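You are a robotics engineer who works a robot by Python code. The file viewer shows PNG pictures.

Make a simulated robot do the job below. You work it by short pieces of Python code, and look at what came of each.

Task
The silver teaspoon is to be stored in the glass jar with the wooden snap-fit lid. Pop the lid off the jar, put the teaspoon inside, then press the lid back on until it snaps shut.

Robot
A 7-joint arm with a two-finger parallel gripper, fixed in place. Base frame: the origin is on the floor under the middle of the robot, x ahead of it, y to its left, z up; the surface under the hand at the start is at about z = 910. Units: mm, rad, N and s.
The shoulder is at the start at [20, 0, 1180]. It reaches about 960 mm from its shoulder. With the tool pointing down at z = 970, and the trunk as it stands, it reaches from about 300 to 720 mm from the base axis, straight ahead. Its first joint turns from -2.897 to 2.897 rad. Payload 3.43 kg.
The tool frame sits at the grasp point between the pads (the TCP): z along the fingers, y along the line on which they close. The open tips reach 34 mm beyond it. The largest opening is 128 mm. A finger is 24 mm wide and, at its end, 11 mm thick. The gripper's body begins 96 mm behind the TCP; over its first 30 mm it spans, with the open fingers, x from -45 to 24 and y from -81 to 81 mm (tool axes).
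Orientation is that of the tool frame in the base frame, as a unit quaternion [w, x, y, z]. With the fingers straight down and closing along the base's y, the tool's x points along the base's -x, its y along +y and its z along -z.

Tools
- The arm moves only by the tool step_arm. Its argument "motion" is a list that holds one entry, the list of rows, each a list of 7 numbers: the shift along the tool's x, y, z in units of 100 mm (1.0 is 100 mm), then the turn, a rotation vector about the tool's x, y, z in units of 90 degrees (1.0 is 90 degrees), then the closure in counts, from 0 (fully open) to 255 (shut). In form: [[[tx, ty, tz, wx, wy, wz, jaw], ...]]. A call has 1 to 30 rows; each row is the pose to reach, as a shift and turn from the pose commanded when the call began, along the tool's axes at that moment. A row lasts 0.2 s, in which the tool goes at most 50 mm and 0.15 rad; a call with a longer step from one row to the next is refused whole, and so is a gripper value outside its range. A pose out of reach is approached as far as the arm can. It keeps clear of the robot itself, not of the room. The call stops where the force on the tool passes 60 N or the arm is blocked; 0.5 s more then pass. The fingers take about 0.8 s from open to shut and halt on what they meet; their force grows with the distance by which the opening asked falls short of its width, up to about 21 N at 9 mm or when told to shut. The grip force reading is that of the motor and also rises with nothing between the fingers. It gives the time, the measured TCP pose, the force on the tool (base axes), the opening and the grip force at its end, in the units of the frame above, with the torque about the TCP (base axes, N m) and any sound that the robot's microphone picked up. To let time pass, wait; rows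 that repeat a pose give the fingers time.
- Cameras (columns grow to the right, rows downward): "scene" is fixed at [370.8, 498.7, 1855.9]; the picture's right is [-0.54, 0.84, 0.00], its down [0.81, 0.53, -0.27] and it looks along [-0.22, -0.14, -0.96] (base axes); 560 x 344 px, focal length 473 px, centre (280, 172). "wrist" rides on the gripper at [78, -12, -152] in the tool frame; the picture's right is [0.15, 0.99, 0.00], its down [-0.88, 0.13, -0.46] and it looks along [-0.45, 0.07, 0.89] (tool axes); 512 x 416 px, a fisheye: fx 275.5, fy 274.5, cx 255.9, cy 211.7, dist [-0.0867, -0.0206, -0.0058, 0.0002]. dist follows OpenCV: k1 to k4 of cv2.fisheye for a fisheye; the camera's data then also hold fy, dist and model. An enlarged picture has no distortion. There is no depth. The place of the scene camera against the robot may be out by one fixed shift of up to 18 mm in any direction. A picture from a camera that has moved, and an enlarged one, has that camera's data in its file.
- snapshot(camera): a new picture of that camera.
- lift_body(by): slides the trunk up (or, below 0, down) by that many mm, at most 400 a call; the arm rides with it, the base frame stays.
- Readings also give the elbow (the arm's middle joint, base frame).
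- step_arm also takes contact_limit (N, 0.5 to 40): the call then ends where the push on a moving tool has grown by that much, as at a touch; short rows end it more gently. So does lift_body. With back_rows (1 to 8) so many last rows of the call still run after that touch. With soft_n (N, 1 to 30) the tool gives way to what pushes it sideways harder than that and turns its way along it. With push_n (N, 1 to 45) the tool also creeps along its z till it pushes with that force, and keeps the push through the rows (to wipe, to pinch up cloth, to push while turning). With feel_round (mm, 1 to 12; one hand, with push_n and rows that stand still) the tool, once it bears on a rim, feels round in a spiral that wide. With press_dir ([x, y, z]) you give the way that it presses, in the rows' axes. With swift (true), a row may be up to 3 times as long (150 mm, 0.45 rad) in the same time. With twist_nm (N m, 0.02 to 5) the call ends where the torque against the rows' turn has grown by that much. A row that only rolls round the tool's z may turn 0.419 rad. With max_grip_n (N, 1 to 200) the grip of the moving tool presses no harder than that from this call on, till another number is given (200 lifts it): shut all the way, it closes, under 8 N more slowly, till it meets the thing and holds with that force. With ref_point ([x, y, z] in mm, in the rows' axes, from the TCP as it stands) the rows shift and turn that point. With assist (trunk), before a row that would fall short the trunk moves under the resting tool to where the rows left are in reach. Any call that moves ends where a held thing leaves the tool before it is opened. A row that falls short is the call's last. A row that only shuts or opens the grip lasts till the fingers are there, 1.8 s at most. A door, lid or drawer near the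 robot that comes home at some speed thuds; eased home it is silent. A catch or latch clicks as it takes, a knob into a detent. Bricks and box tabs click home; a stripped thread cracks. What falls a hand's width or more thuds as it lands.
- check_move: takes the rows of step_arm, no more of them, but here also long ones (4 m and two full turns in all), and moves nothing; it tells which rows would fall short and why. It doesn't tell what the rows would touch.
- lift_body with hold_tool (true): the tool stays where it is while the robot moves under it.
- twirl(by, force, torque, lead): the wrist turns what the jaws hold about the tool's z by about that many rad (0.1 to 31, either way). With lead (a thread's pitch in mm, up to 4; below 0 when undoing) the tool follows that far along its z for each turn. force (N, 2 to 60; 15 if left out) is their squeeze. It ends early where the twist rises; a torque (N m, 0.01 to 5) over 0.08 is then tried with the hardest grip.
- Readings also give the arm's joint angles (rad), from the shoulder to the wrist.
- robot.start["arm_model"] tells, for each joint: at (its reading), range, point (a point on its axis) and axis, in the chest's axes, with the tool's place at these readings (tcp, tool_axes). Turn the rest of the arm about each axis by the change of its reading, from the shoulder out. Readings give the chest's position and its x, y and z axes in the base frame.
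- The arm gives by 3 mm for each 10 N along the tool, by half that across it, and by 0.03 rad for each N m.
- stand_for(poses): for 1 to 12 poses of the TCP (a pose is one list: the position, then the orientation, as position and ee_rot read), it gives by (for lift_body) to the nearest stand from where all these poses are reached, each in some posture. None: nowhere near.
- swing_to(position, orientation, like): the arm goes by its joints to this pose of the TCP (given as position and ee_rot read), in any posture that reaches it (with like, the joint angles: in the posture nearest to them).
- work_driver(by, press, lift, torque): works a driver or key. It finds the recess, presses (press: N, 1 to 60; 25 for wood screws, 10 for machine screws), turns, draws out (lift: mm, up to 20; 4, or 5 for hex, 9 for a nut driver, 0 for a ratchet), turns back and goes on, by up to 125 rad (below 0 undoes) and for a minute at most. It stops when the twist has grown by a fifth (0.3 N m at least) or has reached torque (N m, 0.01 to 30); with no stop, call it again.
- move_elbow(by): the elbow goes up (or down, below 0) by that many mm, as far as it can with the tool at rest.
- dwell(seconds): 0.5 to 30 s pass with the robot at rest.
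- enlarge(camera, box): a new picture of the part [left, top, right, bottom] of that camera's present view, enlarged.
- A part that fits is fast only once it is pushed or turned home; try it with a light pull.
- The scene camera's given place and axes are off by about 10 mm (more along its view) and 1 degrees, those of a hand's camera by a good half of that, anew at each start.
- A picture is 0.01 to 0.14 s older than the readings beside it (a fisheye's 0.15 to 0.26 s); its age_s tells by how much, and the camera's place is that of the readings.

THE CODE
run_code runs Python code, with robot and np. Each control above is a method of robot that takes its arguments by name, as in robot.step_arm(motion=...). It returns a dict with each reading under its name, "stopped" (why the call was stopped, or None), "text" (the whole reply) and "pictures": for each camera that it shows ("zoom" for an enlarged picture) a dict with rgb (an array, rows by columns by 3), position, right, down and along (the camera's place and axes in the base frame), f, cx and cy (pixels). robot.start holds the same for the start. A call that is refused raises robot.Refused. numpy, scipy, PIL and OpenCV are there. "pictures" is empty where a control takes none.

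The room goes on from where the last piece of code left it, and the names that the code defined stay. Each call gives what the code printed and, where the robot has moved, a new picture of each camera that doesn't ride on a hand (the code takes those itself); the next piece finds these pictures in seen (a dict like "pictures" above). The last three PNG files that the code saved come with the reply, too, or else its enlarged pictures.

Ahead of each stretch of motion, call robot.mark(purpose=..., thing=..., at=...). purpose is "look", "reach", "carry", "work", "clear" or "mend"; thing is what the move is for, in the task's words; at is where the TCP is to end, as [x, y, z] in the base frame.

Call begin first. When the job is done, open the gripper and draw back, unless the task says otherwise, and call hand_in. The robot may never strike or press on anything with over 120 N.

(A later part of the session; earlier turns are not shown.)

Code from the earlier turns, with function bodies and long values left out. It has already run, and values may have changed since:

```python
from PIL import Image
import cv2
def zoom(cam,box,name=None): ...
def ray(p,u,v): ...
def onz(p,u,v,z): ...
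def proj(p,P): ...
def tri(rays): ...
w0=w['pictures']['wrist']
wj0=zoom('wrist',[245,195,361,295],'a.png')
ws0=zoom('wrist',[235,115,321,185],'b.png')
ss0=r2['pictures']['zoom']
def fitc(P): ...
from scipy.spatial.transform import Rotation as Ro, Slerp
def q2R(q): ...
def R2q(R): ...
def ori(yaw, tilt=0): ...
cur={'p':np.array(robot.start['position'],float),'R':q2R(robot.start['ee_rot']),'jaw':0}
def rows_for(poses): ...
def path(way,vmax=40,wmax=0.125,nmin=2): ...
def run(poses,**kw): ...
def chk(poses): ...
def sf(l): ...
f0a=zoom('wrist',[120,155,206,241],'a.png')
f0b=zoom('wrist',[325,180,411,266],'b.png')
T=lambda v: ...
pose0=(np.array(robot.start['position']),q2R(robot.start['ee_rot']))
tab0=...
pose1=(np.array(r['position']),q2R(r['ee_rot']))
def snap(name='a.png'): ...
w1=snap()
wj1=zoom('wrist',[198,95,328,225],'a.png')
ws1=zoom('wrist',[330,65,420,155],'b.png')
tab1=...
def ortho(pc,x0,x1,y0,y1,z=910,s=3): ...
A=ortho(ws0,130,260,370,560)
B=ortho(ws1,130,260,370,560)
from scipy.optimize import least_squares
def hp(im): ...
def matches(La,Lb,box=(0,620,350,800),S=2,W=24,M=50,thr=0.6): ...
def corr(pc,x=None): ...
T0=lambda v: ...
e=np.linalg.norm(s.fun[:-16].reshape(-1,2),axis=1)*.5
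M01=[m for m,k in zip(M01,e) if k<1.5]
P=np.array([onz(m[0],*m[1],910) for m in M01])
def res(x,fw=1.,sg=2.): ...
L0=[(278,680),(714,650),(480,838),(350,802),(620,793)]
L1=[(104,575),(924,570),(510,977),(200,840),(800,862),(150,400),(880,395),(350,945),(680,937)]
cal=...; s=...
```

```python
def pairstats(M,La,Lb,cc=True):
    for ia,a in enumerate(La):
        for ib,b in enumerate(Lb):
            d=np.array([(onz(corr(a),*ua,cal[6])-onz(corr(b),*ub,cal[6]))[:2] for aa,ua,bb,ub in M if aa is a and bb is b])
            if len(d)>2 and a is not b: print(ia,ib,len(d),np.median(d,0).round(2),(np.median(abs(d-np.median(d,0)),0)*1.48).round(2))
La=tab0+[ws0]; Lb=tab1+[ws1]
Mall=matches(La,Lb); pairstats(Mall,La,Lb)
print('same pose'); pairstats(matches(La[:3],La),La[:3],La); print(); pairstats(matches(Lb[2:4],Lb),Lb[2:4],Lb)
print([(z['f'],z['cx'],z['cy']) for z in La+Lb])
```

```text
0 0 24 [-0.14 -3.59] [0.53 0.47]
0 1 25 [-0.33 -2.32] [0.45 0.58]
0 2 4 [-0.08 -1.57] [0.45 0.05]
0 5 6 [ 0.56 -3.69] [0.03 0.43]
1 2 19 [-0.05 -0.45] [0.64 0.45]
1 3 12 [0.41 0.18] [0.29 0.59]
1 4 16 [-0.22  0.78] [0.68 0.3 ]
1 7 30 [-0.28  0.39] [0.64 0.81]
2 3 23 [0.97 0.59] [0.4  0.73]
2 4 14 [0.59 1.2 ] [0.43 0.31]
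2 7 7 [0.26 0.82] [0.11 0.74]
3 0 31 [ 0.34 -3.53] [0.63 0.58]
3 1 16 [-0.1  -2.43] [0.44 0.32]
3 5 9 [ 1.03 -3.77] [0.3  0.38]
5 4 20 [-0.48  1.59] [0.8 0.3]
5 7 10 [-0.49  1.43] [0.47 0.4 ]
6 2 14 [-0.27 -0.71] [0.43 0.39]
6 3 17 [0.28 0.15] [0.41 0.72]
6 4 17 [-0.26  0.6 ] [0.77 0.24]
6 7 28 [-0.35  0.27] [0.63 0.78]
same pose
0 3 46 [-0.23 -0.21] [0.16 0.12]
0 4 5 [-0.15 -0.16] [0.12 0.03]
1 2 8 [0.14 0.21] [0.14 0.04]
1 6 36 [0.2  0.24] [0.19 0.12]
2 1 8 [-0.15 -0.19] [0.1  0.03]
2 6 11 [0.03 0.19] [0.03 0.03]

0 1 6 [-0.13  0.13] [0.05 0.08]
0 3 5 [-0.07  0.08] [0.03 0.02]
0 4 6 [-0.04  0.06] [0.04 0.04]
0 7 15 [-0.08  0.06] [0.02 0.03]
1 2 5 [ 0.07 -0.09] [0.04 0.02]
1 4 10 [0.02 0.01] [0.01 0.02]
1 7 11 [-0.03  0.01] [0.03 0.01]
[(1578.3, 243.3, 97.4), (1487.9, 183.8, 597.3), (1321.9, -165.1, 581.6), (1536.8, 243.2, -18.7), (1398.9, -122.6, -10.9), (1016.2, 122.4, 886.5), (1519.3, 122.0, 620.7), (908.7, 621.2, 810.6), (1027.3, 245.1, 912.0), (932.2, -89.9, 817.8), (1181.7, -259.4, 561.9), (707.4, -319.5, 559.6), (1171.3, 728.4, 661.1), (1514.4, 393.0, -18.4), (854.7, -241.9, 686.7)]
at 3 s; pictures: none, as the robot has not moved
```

```python
cal0=cal.copy()
def vec(pc,uv):
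    return np.array([(uv[0]-pc['cx'])/pc['f'],(uv[1]-pc['cy'])/pc['f'],1.])
def Rm_(pc): return np.array([pc['right'],pc['down'],pc['along']]).T
good=[m for m in Mall if np.linalg.norm(onz(corr(m[0]),*m[1],cal[6])-onz(corr(m[2]),*m[3],cal[6]))<6]
VA=np.array([vec(m[0],m[1]) for m in good]); VB=np.array([vec(m[2],m[3]) for m in good])
def corr2(pc,x,e,pose):
    q=corr(pc,x); Re=Ro.from_rotvec(e[3:]); c=pose[0]+pose[1].apply([0,0,-200])
    q['position']=c+Re.apply(q['position']-c)+e[:3]
    for k in ('right','down','along'): q[k]=Re.apply(q[k])
    return q
def onzv(pc,V,z):
    D=V@Rm_(pc).T; return pc['position']+D*((z-pc['position'][2])/D[:,2])[:,None]
def res(x):
    a=corr2(w0,x,x[8:14],pose0); b=corr2(w1,x,x[14:20],pose1)
    e=list((onzv(a,VA,x[6])-onzv(b,VB,x[6]))[:,:2].ravel()/1.0)
    hw=x[7]
    e+=list((proj(corr(f0a,x),T0([[12,-hw,34],[-12,-hw,34]]))*2-[[741,241],[739,548]]).ravel()/4)
    e+=list((proj(corr(f0b,x),T0([[12,hw,34],[-12,hw,34]]))*2-[[275,223],[190,475]]).ravel()/4)
    e+=list(x[:3]/5)+list(x[3:6]/0.01)+[(x[6]-910)/3,(hw-64)/.5]+list(x[8:20]/np.tile([.7,.7,.7,.002,.002,.006],2))
    return np.array(e)
s=least_squares(res,[0,0,0,0,0,0,910,64]+[0]*12,x_scale='jac'); X=s.x; print(X.round(4),np.std(s.fun[:-28]),s.fun[-28:].round(1))
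cal=X[:8]
c0=lambda pc: corr2(pc,X,X[8:14],pose0); c1=lambda pc: corr2(pc,X,X[14:20],pose1)
def rl(y): return [np.linalg.norm(onz(pc,u/2,v/2,y[2])[:2]-y[:2])-y[3] for pc,L in ((c0(wj0),L0),(c1(wj1),L1)) for u,v in L]
t=least_squares(rl,[350,530,1085,50]); print('  lid',t.x.round(1),np.std(t.fun).round(2)); lid=t.x
for a,b in (((139,523),(511,260)),((385,558),(418,525)),((863,617),(247,963))): print(tri([ray(c0(ws0),a[0]/2,a[1]/2),ray(c1(ws1),b[0]/2,b[1]/2)]))
def circ(c,r,z): a=np.linspace(0,2*np.pi,90); return np.c_[c[0]+r*np.cos(a),c[1]+r*np.sin(a),np.full(90,z)]
def draw(pc,L,name):
    im=np.array(Image.fromarray(pc['rgb']).resize((pc['rgb'].shape[1]*2,pc['rgb'].shape[0]*2),Image.LANCZOS))
    for P,col in zip(L,[(255,0,0),(0,0,255),(0,200,0),(255,0,255),(0,255,255)]):
        for u,v in proj(pc,P)*2: cv2.circle(im,(int(round(u)),int(round(v))),2,col,-1)
    Image.fromarray(im).save(name)
L=[circ(lid,lid[3],lid[2]),circ(lid,lid[3],lid[2]-14),circ(lid,lid[3],X[6]+3)]
draw(c0(wj0),L,'a.png');draw(c1(wj1),L,'b.png')
```

```text
[ -5.9839  -3.0807   3.5248   0.0002  -0.0082  -0.0004 908.784   64.5572
  -0.1152   0.1903  -0.3303  -0.0005   0.0004   0.0079   0.1152  -0.1903
   0.3966  -0.0001   0.0004  -0.0037] 0.12287668316990344 [ 0.4  0.2 -0.1 -0.3  0.1 -0.7 -0.6  1.  -1.2 -0.6  0.7  0.  -0.8 -0.
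 -0.4  1.1 -0.2  0.3 -0.5 -0.3  0.2  1.3  0.2 -0.3  0.6 -0.1  0.2 -0.6]
  lid [ 347.2  525.6 1086.1   49.8] 0.41
(array([182.5477787 , 386.0350359 , 922.84998234]), [np.float64(0.28035770536329074), np.float64(0.2803577053632303)])
(array([182.43231273, 432.2068186 , 921.44819497]), [np.float64(0.16008607407714234), np.float64(0.16008607407716716)])
(array([182.47568173, 525.58663165, 910.37385305]), [np.float64(0.12769137750382709), np.float64(0.12769137750366108)])
at 3 s; pictures: a.png, b.png
```

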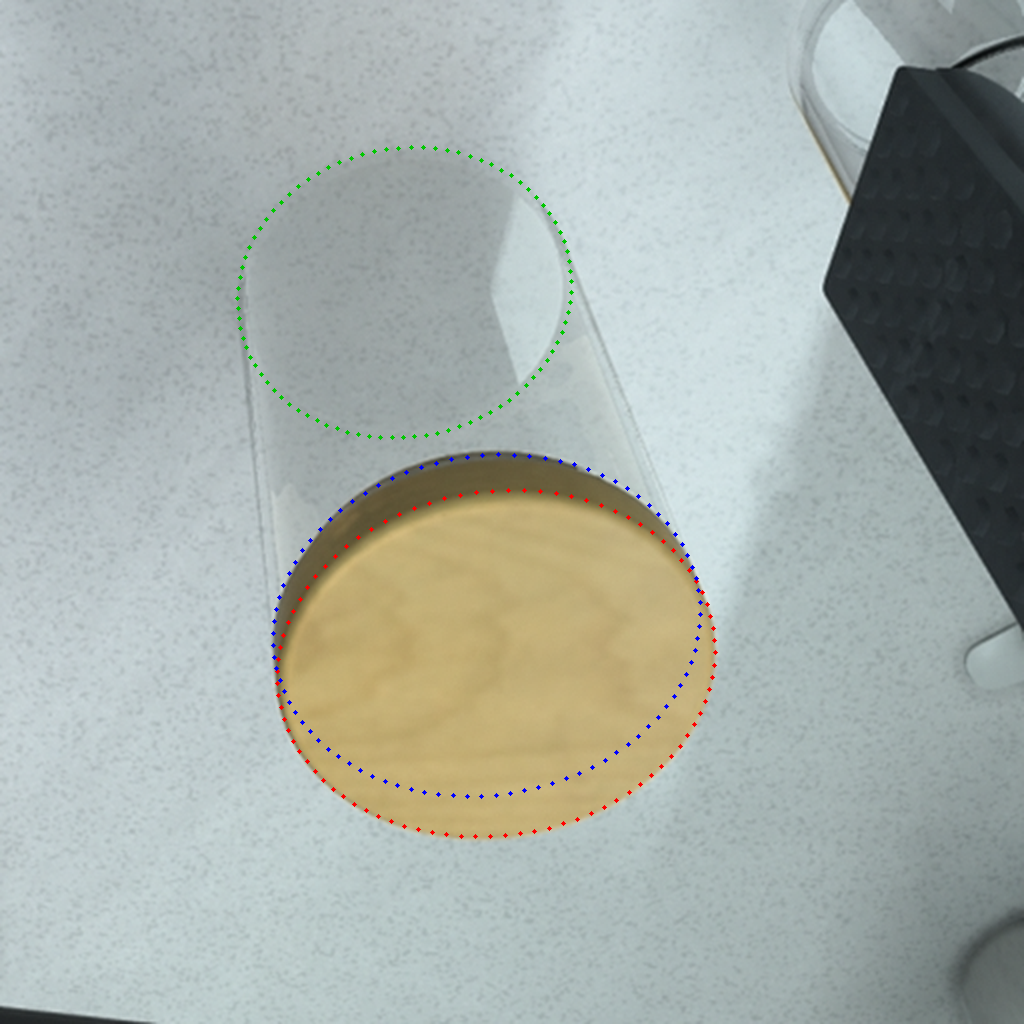

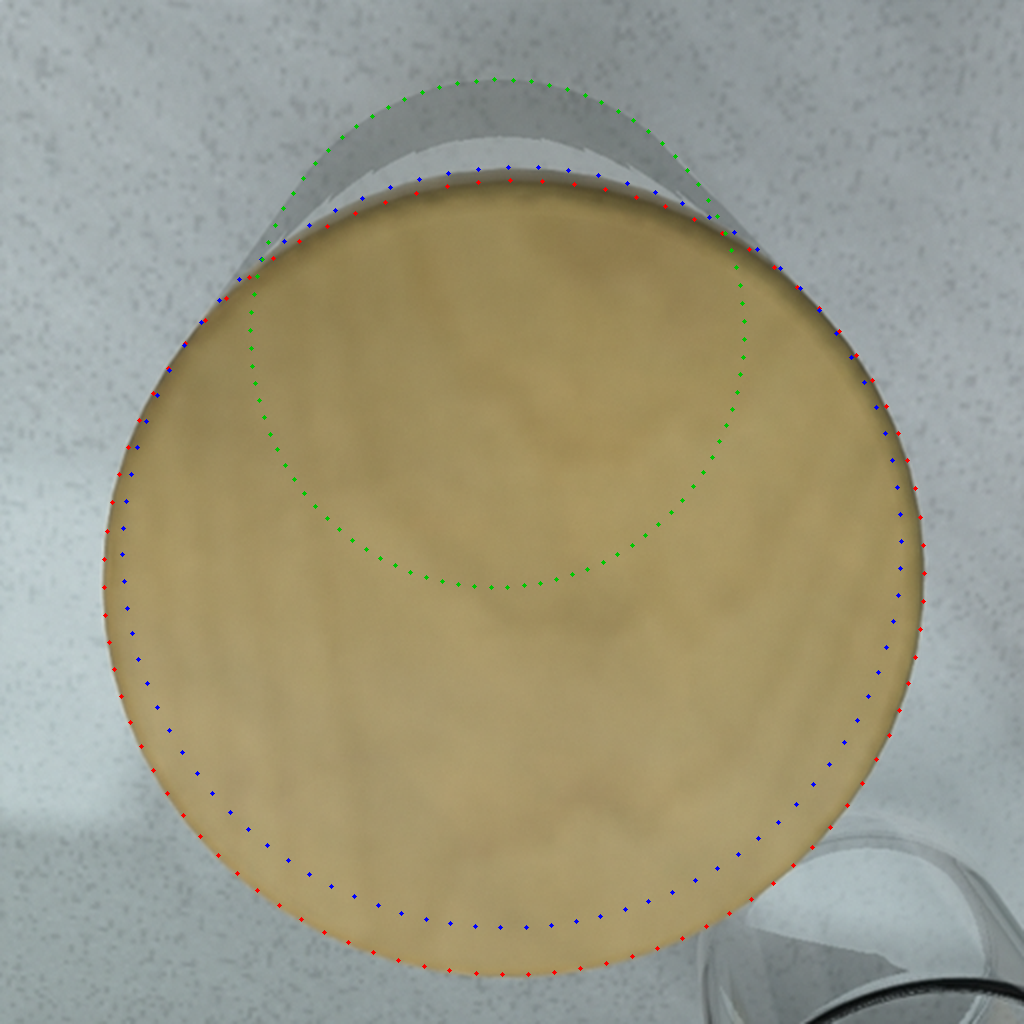

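```python
G=np.array([347.5,526.2,1109.5])
robot.mark(purpose='reach',thing='wooden lid',at=G.tolist())
ps=path([(G,ori(90),15)],vmax=20)
r=run(ps+[(G,ori(90),255)])
pose2=(np.array(r['position']),q2R(r['ee_rot']))
w2=snap(); wj2=zoom('wrist',[170,100,360,290],'b.png')
```

```text
t: 5.5
position: [346.8, 525.4, 1108.8]
ee_rot: [0.001, -0.707, 0.707, -0.001]
wrist_force: [0.5, 0.1, -0.3]
wrist_torque: [-0.01, 0.04, -0.01]
gripper_width: 98.6
grip_force: 20.8
joint angles: [-0.84, 0.77, 0.333, 1.091, -0.237, 1.316, -0.426]
elbow: [198.3, 212.1, 1416.4]
joints allow a turn about the tool's z of: [3.84, -2.793]
trunk travel left (down, up): [-244.0, 81.0]
chest position: [-0.5, -0.0, 1180.0]
chest axes: [[1.0, 0.0, -0.0001], [0.0, 1.0, 0.0], [0.0001, 0.0, 1.0]]
at 6 s; pictures: scene, a.png, b.png
```

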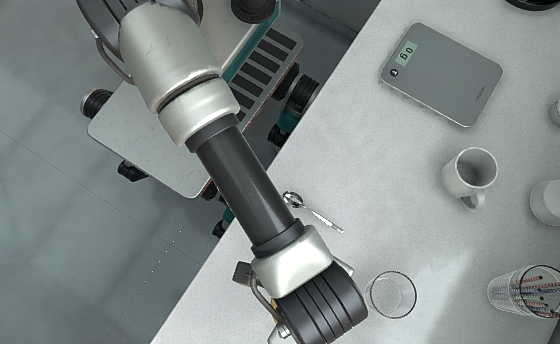

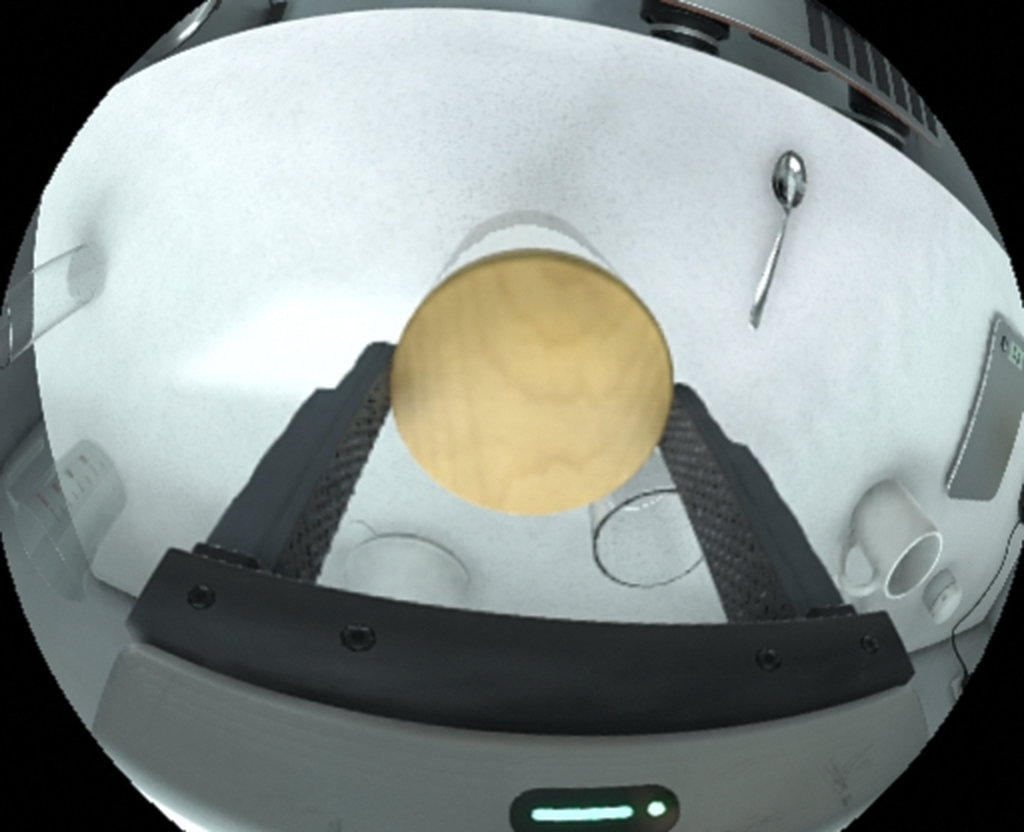

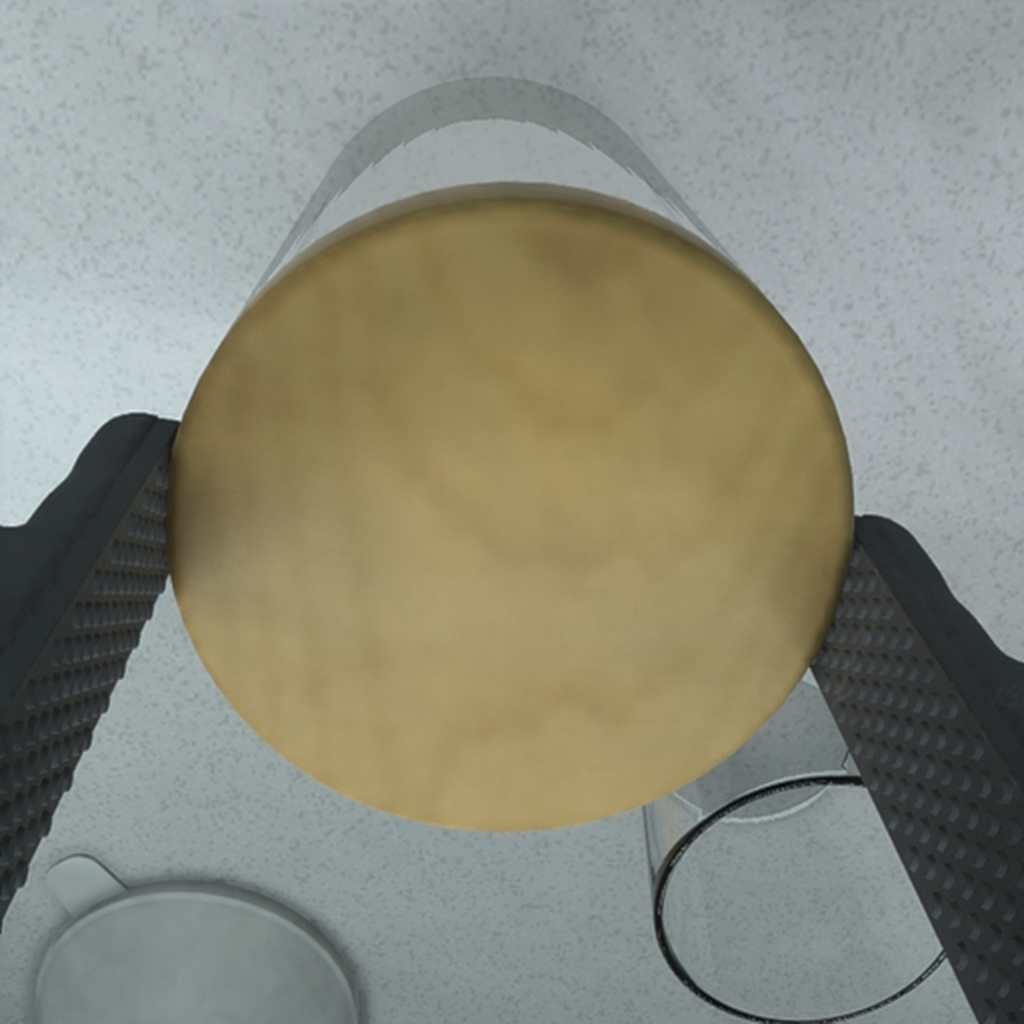

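```python
wb2=zoom('wrist',[215,85,311,181])
robot.mark(purpose='work',thing='wooden lid',at=(G+[0,0,12]).tolist())
r=run([(G+[0,0,d],ori(90),255) for d in (2,5,8,12,12,12)])
wj3=zoom('wrist',[170,100,360,290]); wb3=zoom('wrist',[215,85,311,181])
draw(corr(wb2),[circ(lid,49.8,912),circ(lid,49.8,924)],'a.png')
draw(corr(wb3),[circ(lid,49.8,912),circ(lid,49.8,924)],'b.png')
```

```text
t: 6.8
position: [345.1, 525.2, 1120.9]
ee_rot: [0.001, -0.707, 0.707, -0.001]
wrist_force: [-0.7, 0.5, -0.8]
mean force: [-0.26, -0.24, -0.61]
wrist_torque: [-0.03, 0.0, 0.01]
gripper_width: 98.6
grip_force: 20.9
joint angles: [-0.841, 0.761, 0.335, 1.07, -0.236, 1.342, -0.428]
elbow: [194.2, 212.1, 1416.1]
joints allow a turn about the tool's z of: [3.84, -2.793]
trunk travel left (down, up): [-244.0, 81.0]
chest position: [-0.6, -0.0, 1180.0]
chest axes: [[1.0, 0.0, 0.0], [0.0, 1.0, 0.0], [0.0, 0.0, 1.0]]
heard: pop
at 7 s; pictures: scene, a.png, b.png
```

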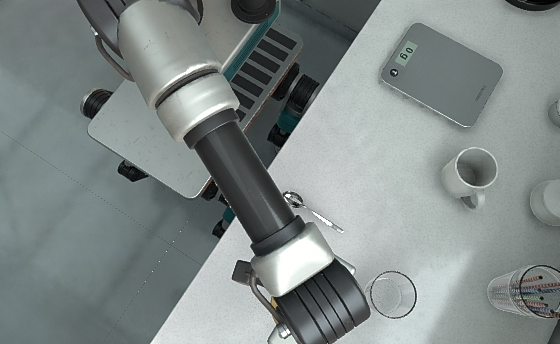

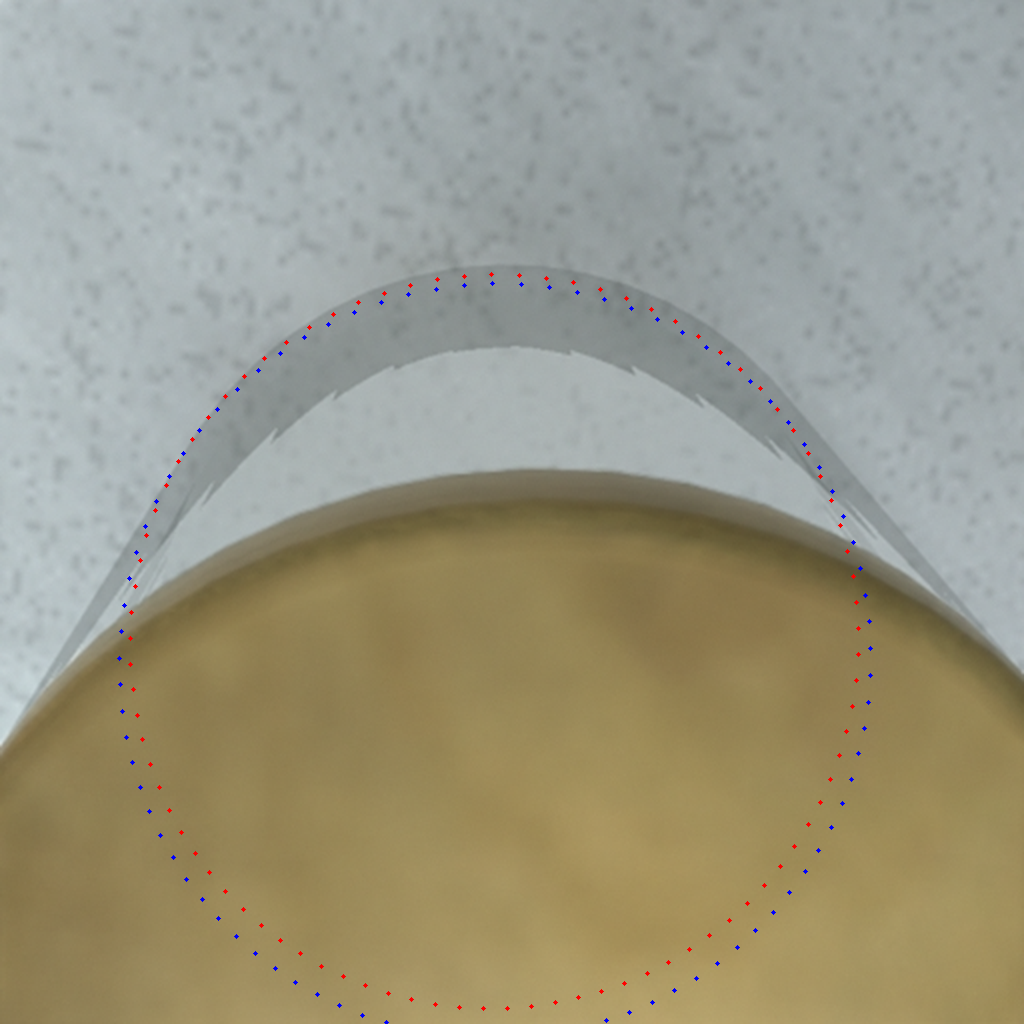

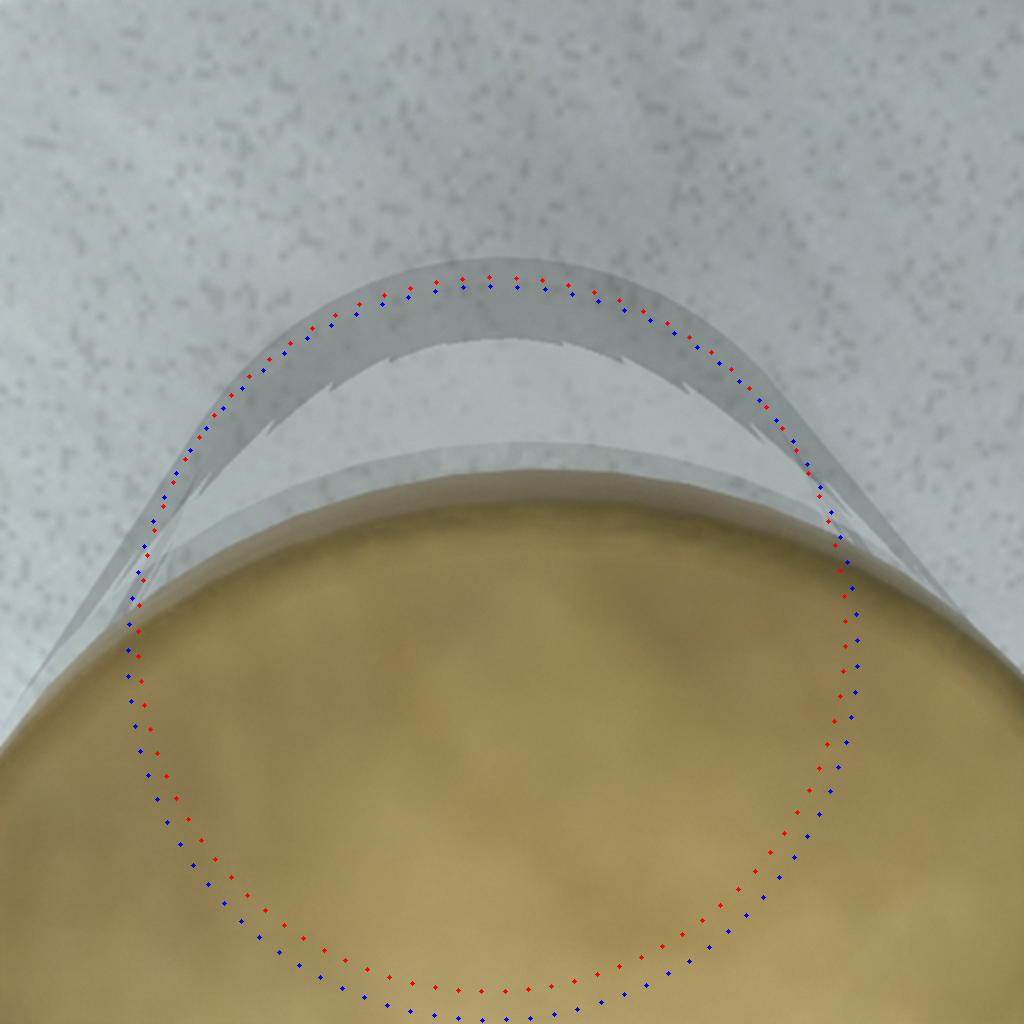

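```python
print('edge',onz(corr(w2),250,5.5,909),onz(corr(w2),400,42,909))
LP=np.array([315,405,955.])
robot.mark(purpose='carry',thing='wooden lid',at=LP.tolist())
ps=path([(G+[0,0,38],ori(90),255),((335,475,1155),ori(90),255),((317,410,1130),ori(90),255),((315,405,1060),ori(90),255),((315,405,975),ori(90),255)],vmax=35)
print(np.array([a[0] for a in ps]).round(0))
r=run(ps)
if not r['stopped']:
    r=run([((315,405,z),ori(90),255) for z in np.arange(972,941,-3)],contact_limit=3)
w4=snap(); wj4=zoom('wrist',[170,100,360,290],'b.png')
```

```text
edge [390.92873536 330.88422191 909.        ] [174.59119911 321.84713368 909.        ]
[[ 348.  526. 1143.]
 [ 344.  511. 1152.]
 [ 334.  470. 1155.]
 [ 323.  429. 1145.]
 [ 317.  409. 1127.]
 [ 315.  406. 1092.]
 [ 315.  405. 1053.]
 [ 315.  405. 1016.]
 [ 315.  405.  989.]
 [ 315.  405.  975.]]
t: 9.3
position: [312.6, 406.1, 974.2]
ee_rot: [0.001, -0.707, 0.707, -0.001]
wrist_force: [-0.5, -0.1, -1.6]
wrist_torque: [-0.01, -0.01, 0.01]
gripper_width: 98.6
grip_force: 20.4
joint angles: [-0.71, 0.625, 0.307, 1.784, -0.257, 0.77, -0.422]
elbow: [195.5, 162.3, 1448.8]
joints allow a turn about the tool's z of: [4.363, -3.142]
trunk travel left (down, up): [-244.0, 81.0]
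chest position: [-0.6, -0.0, 1180.0]
chest axes: [[1.0, 0.0, 0.0], [0.0, 1.0, 0.0], [0.0, 0.0, 1.0]]
t: 11.5
position: [313.3, 404.8, 955.0]
ee_rot: [0.0, -0.706, 0.708, 0.0]
wrist_force: [-0.1, 0.3, 0.4]
wrist_torque: [0.0, 0.01, -0.01]
gripper_width: 98.6
grip_force: 21.3
joint angles: [-0.716, 0.656, 0.297, 1.792, -0.271, 0.73, -0.414]
elbow: [200.0, 169.8, 1442.3]
joints allow a turn about the tool's z of: [4.363, -3.142]
trunk travel left (down, up): [-244.0, 81.0]
chest position: [-0.6, -0.0, 1180.0]
chest axes: [[1.0, 0.0, 0.0], [0.0, 1.0, 0.0], [0.0, 0.0, 1.0]]
stopped in row 9: the force on the tool changed by as much as was asked; the commanded pose now lies on the row's line, as far along as the tool got
at 11 s; pictures: scene, a.png, b.png
```

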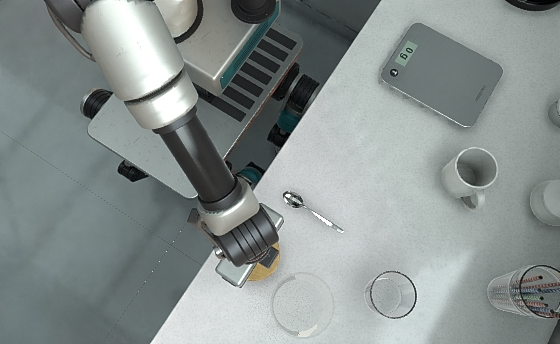

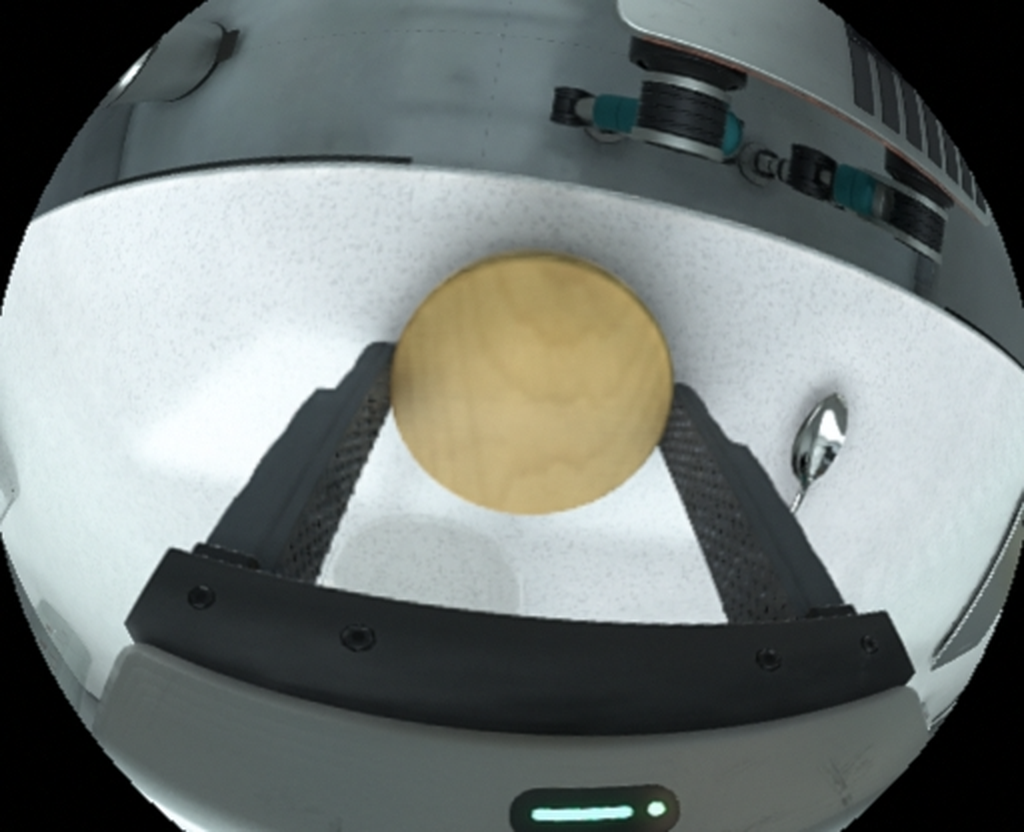

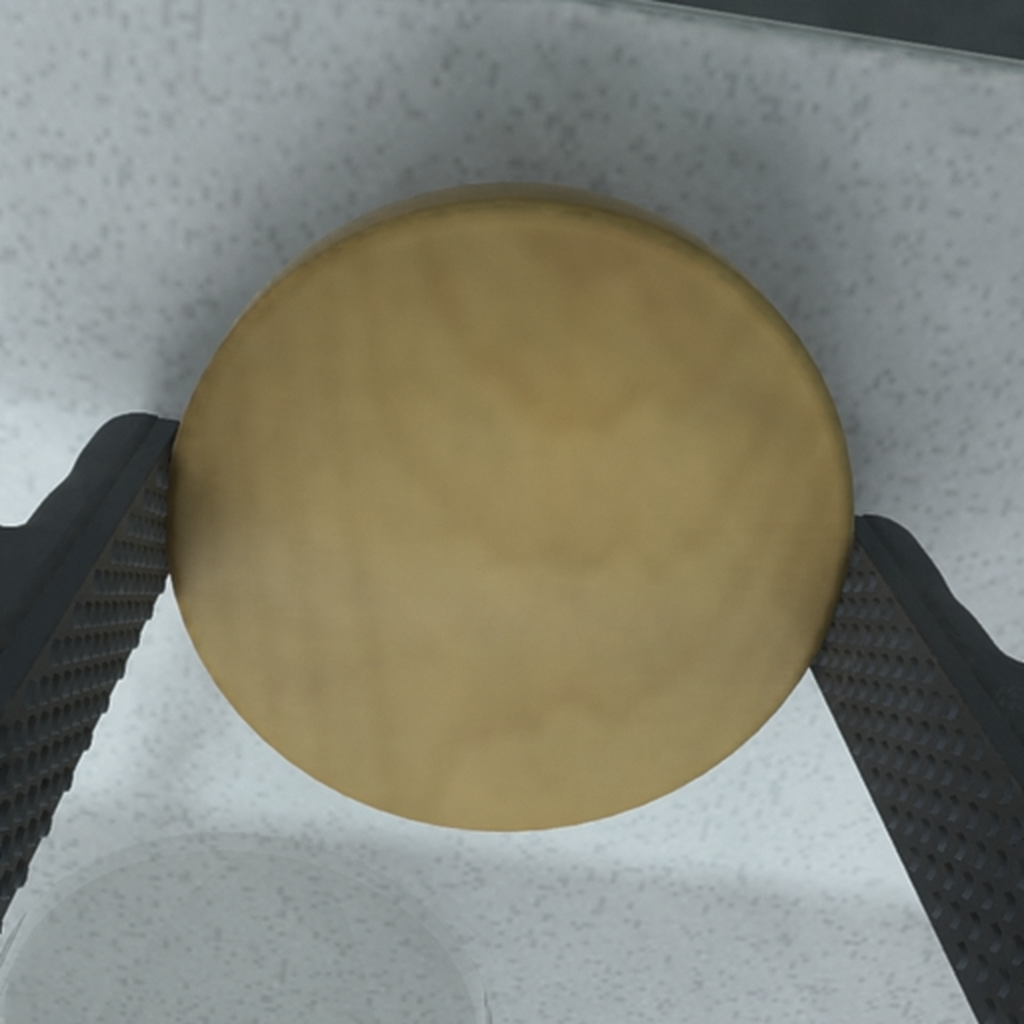

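```python
pose4=(np.array(r['position']),q2R(r['ee_rot']))
def onx(pc,u,v,x):
    o,d=ray(pc,u,v); return o+d*(x-o[0])/d[0]
for u,v in [(418,525),(405,560),(388,600),(370,650),(349,700),(325,755),(300,815),(272,880),(250,950)]:
    print(onx(c1(ws1),u/2,v/2,182.5).round(1))
sj4=zoom('scene',[245,267,361,344],'a.png')
ws4=zoom('wrist',[365,185,451,271],'b.png')
wb4=zoom('wrist',[150,235,280,325]); draw(corr(wb4),[circ(lid,49.8,911),circ(lid,47,914)],'c.png')
```

```text
[182.5 432.4 921.7]
[182.5 438.9 921.2]
[182.5 446.6 919.6]
[182.5 456.4 919.1]
[182.5 466.6 917.2]
[182.5 478.3 914.6]
[182.5 491.6 912.3]
[182.5 506.7 909.1]
[182.5 522.8 909.8]
at 11 s; pictures: a.png, b.png, c.png
```

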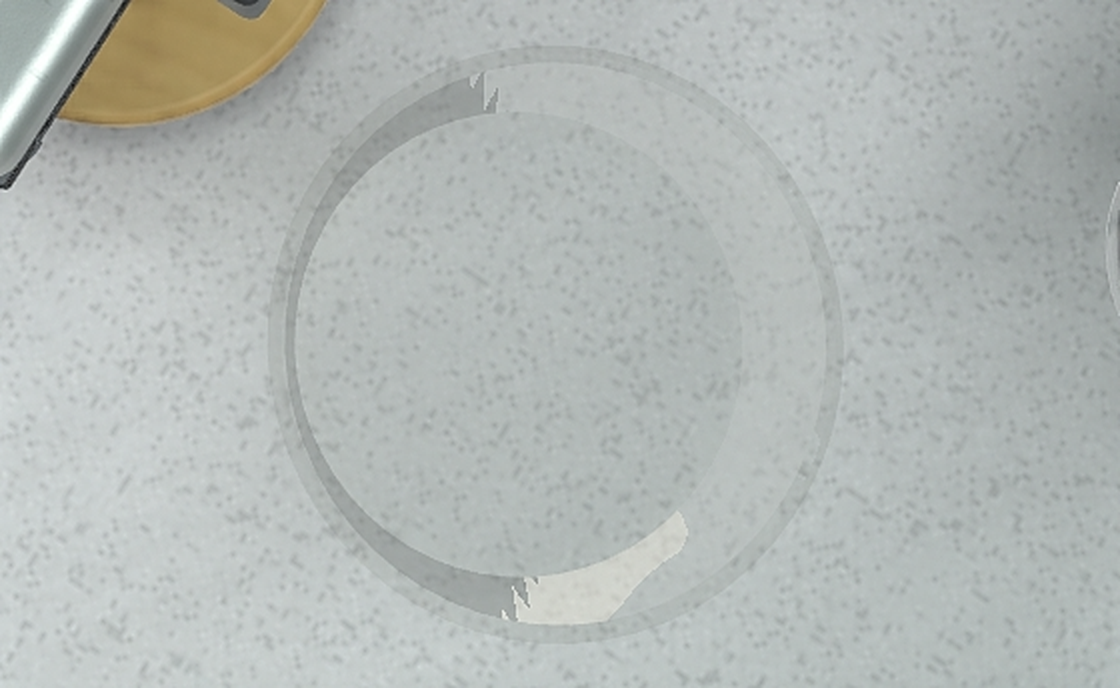

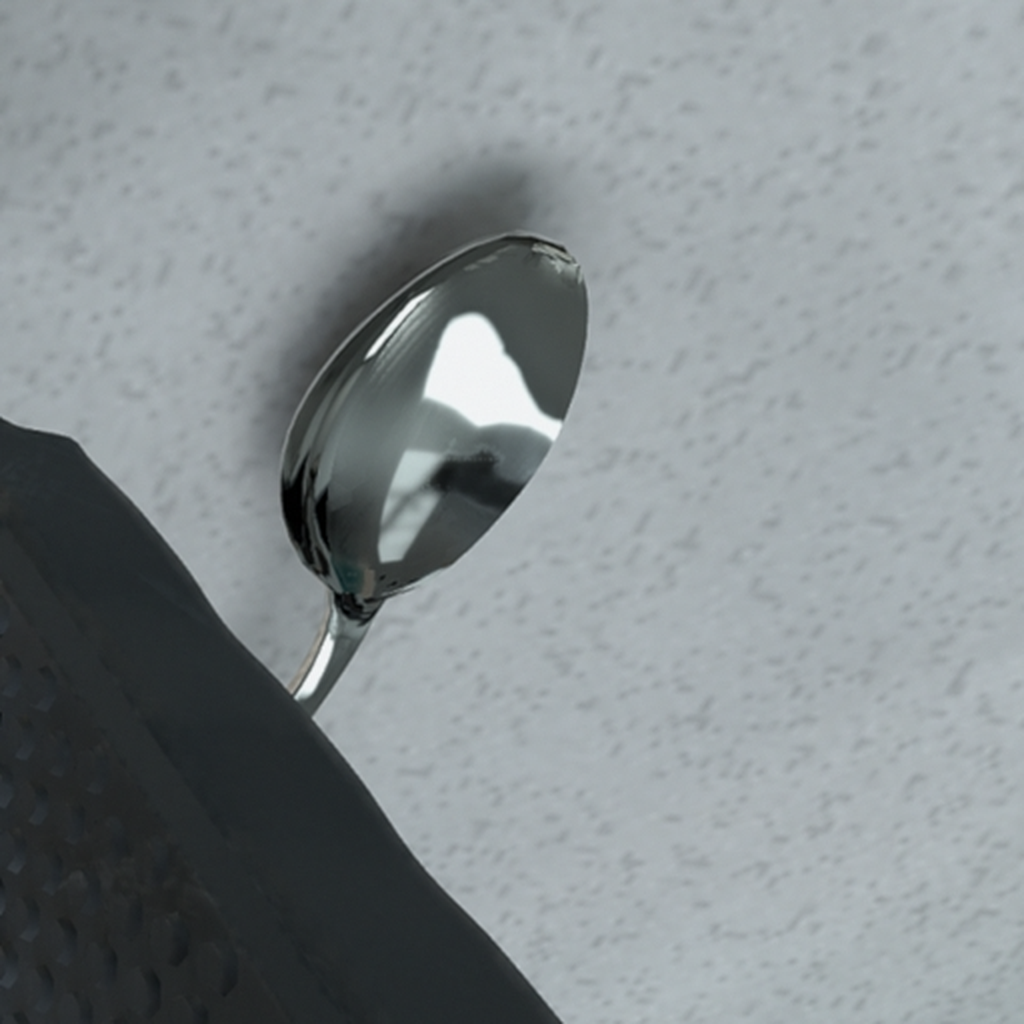

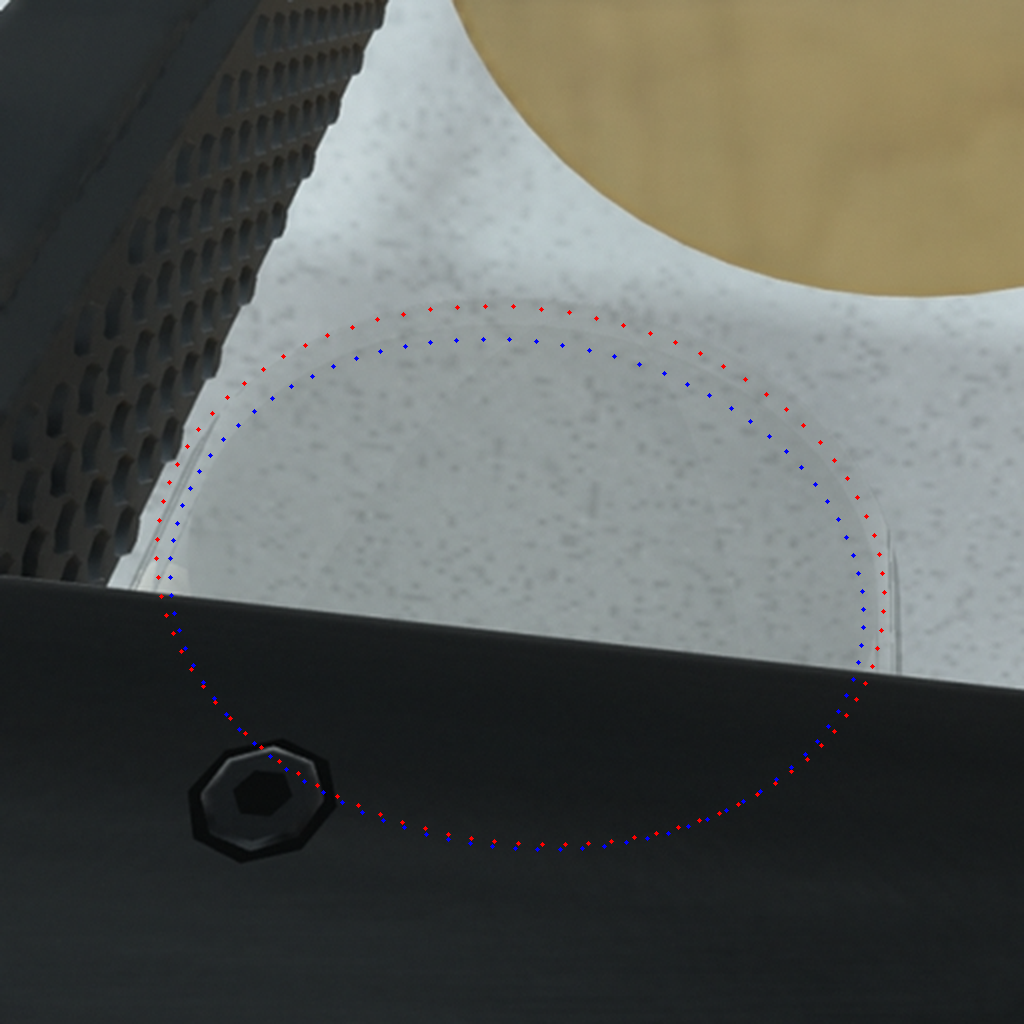

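```python
Rs=ori(90,55)
corner=np.array([182.5,460,911.5]); SG=corner-Rs.apply([12,0,34]); print(SG)
cur['p']=np.array([315,405,955.3]); cur['R']=ori(90)
PRE=SG+[0,-5,32]
save=dict(cur); cur['jaw']=25
ps=path([((314,405,990),ori(90),25),((260,412,1003),ori(90,22),90),(PRE,Rs,195)],vmax=35)
cur.update(save)
print(np.array([a[0] for a in ps]).round(0)); c=chk(ps)
if 'every row is in reach' in c['text']:
    robot.mark(purpose='clear',thing='wooden lid',at=cur['p'].tolist())
    r=run([(cur['p'],cur['R'],25)])
    robot.mark(purpose='reach',thing='silver teaspoon',at=PRE.tolist())
    r=run(ps)
    pose5=(np.array(r['position']),q2R(r['ee_rot']))
    w5=snap(); ws5=zoom('wrist',[190,80,350,240],'b.png')
```

```text
[182.5        439.03174773 940.83142337]
[[ 315.  405.  977.]
 [ 312.  405.  993.]
 [ 296.  407.  999.]
 [ 273.  410. 1002.]
 [ 254.  413. 1003.]
 [ 236.  417. 1000.]
 [ 219.  422.  995.]
 [ 202.  427.  986.]
 [ 189.  432.  978.]
 [ 182.  434.  973.]]
every row is in reach
t: 12.0
position: [313.3, 404.7, 954.9]
ee_rot: [0.0, -0.706, 0.708, 0.0]
wrist_force: [-0.7, 1.2, 0.3]
mean force: [0.48, -0.09, 0.15]
wrist_torque: [0.01, -0.06, 0.0]
gripper_width: 115.4
grip_force: 0.1
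joint angles: [-0.716, 0.658, 0.297, 1.792, -0.271, 0.73, -0.414]
elbow: [200.0, 169.8, 1442.3]
joints allow a turn about the tool's z of: [4.363, -3.142]
trunk travel left (down, up): [-244.0, 81.0]
chest position: [-0.6, -0.0, 1180.0]
chest axes: [[1.0, 0.0, 0.0], [0.0, 1.0, 0.0], [0.0, 0.0, 1.0]]
t: 14.5
position: [182.3, 432.9, 971.9]
ee_rot: [0.328, -0.627, 0.628, 0.324]
wrist_force: [-0.7, -0.1, 0.1]
wrist_torque: [0.0, -0.02, 0.0]
gripper_width: 29.9
grip_force: 0.0
joint angles: [-0.058, 0.897, 0.944, 2.522, -0.152, -0.63, -0.878]
elbow: [312.0, 49.3, 1389.2]
joints allow a turn about the tool's z of: [5.411, -3.491]
trunk travel left (down, up): [-244.0, 81.0]
chest position: [-0.8, -0.0, 1179.7]
chest axes: [[1.0, 0.0, 0.0002], [0.0, 1.0, 0.0], [-0.0002, 0.0, 1.0]]
at 15 s; pictures: scene, a.png, b.png
```

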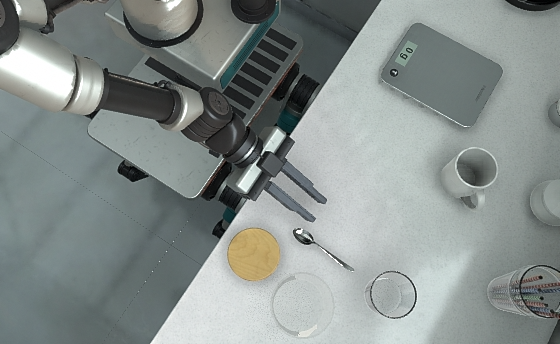

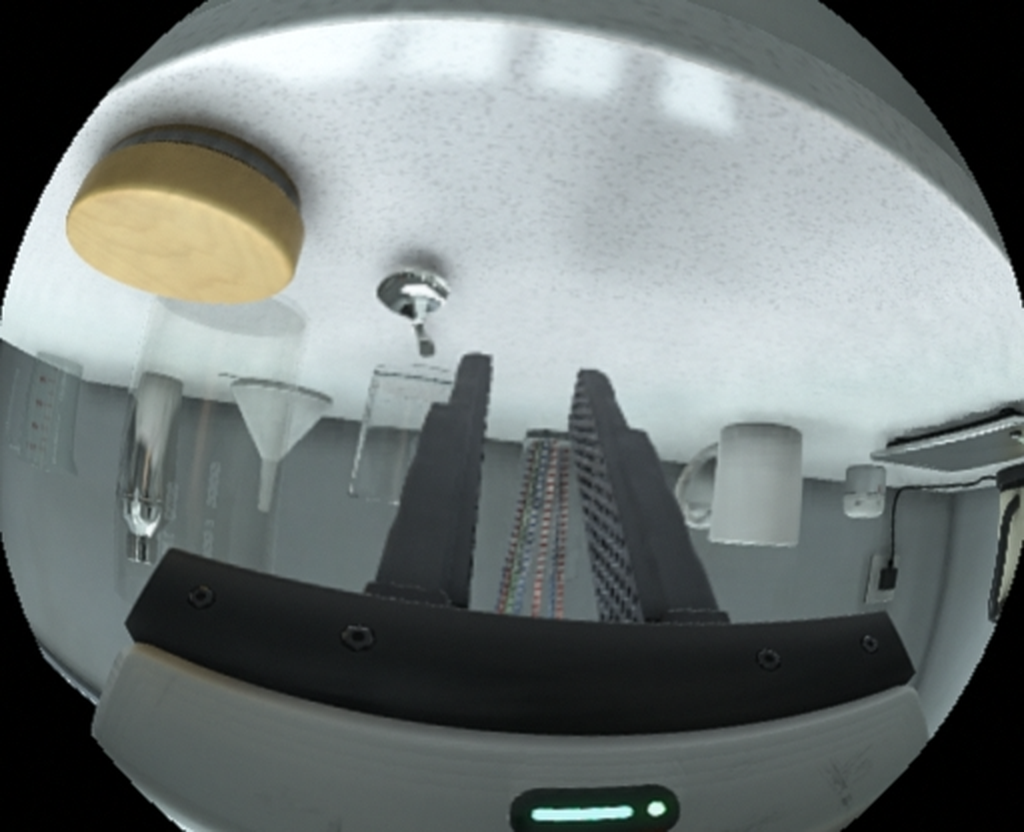

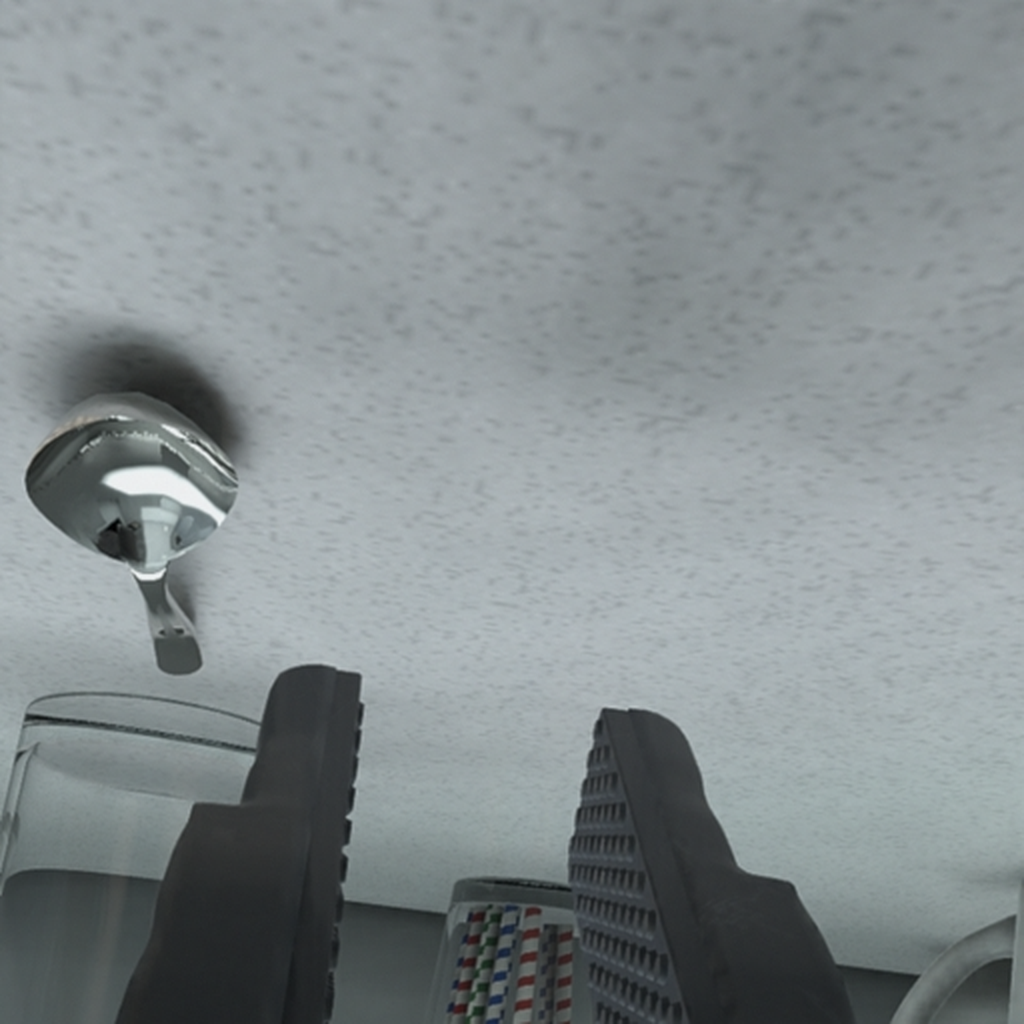

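```python
ss5=zoom('scene',[275,215,375,285],'a.png')
sj5=zoom('scene',[245,267,361,344],'b.png')
sl5=zoom('scene',[200,215,316,292],'c.png')
for nm,u,v,z in (('tip',126,86,922.8),('neck',221,149,921.4),('end',418,281,910.4)): print(nm,onz(ss0,u,v,z))
print(onz(corr(ws5),148/2,570/2,921.4),onz(corr(ws5),180/2,674/2,910.6))
```

```text
tip [187.39181508 388.3991356  922.8       ]
neck [188.12681228 435.20931562 921.4       ]
end [188.52533711 531.12042737 910.4       ]
[231.92176852 495.15359415 921.4       ] [237.08630218 601.7816178  910.6       ]
at 15 s; pictures: a.png, b.png, c.png
```

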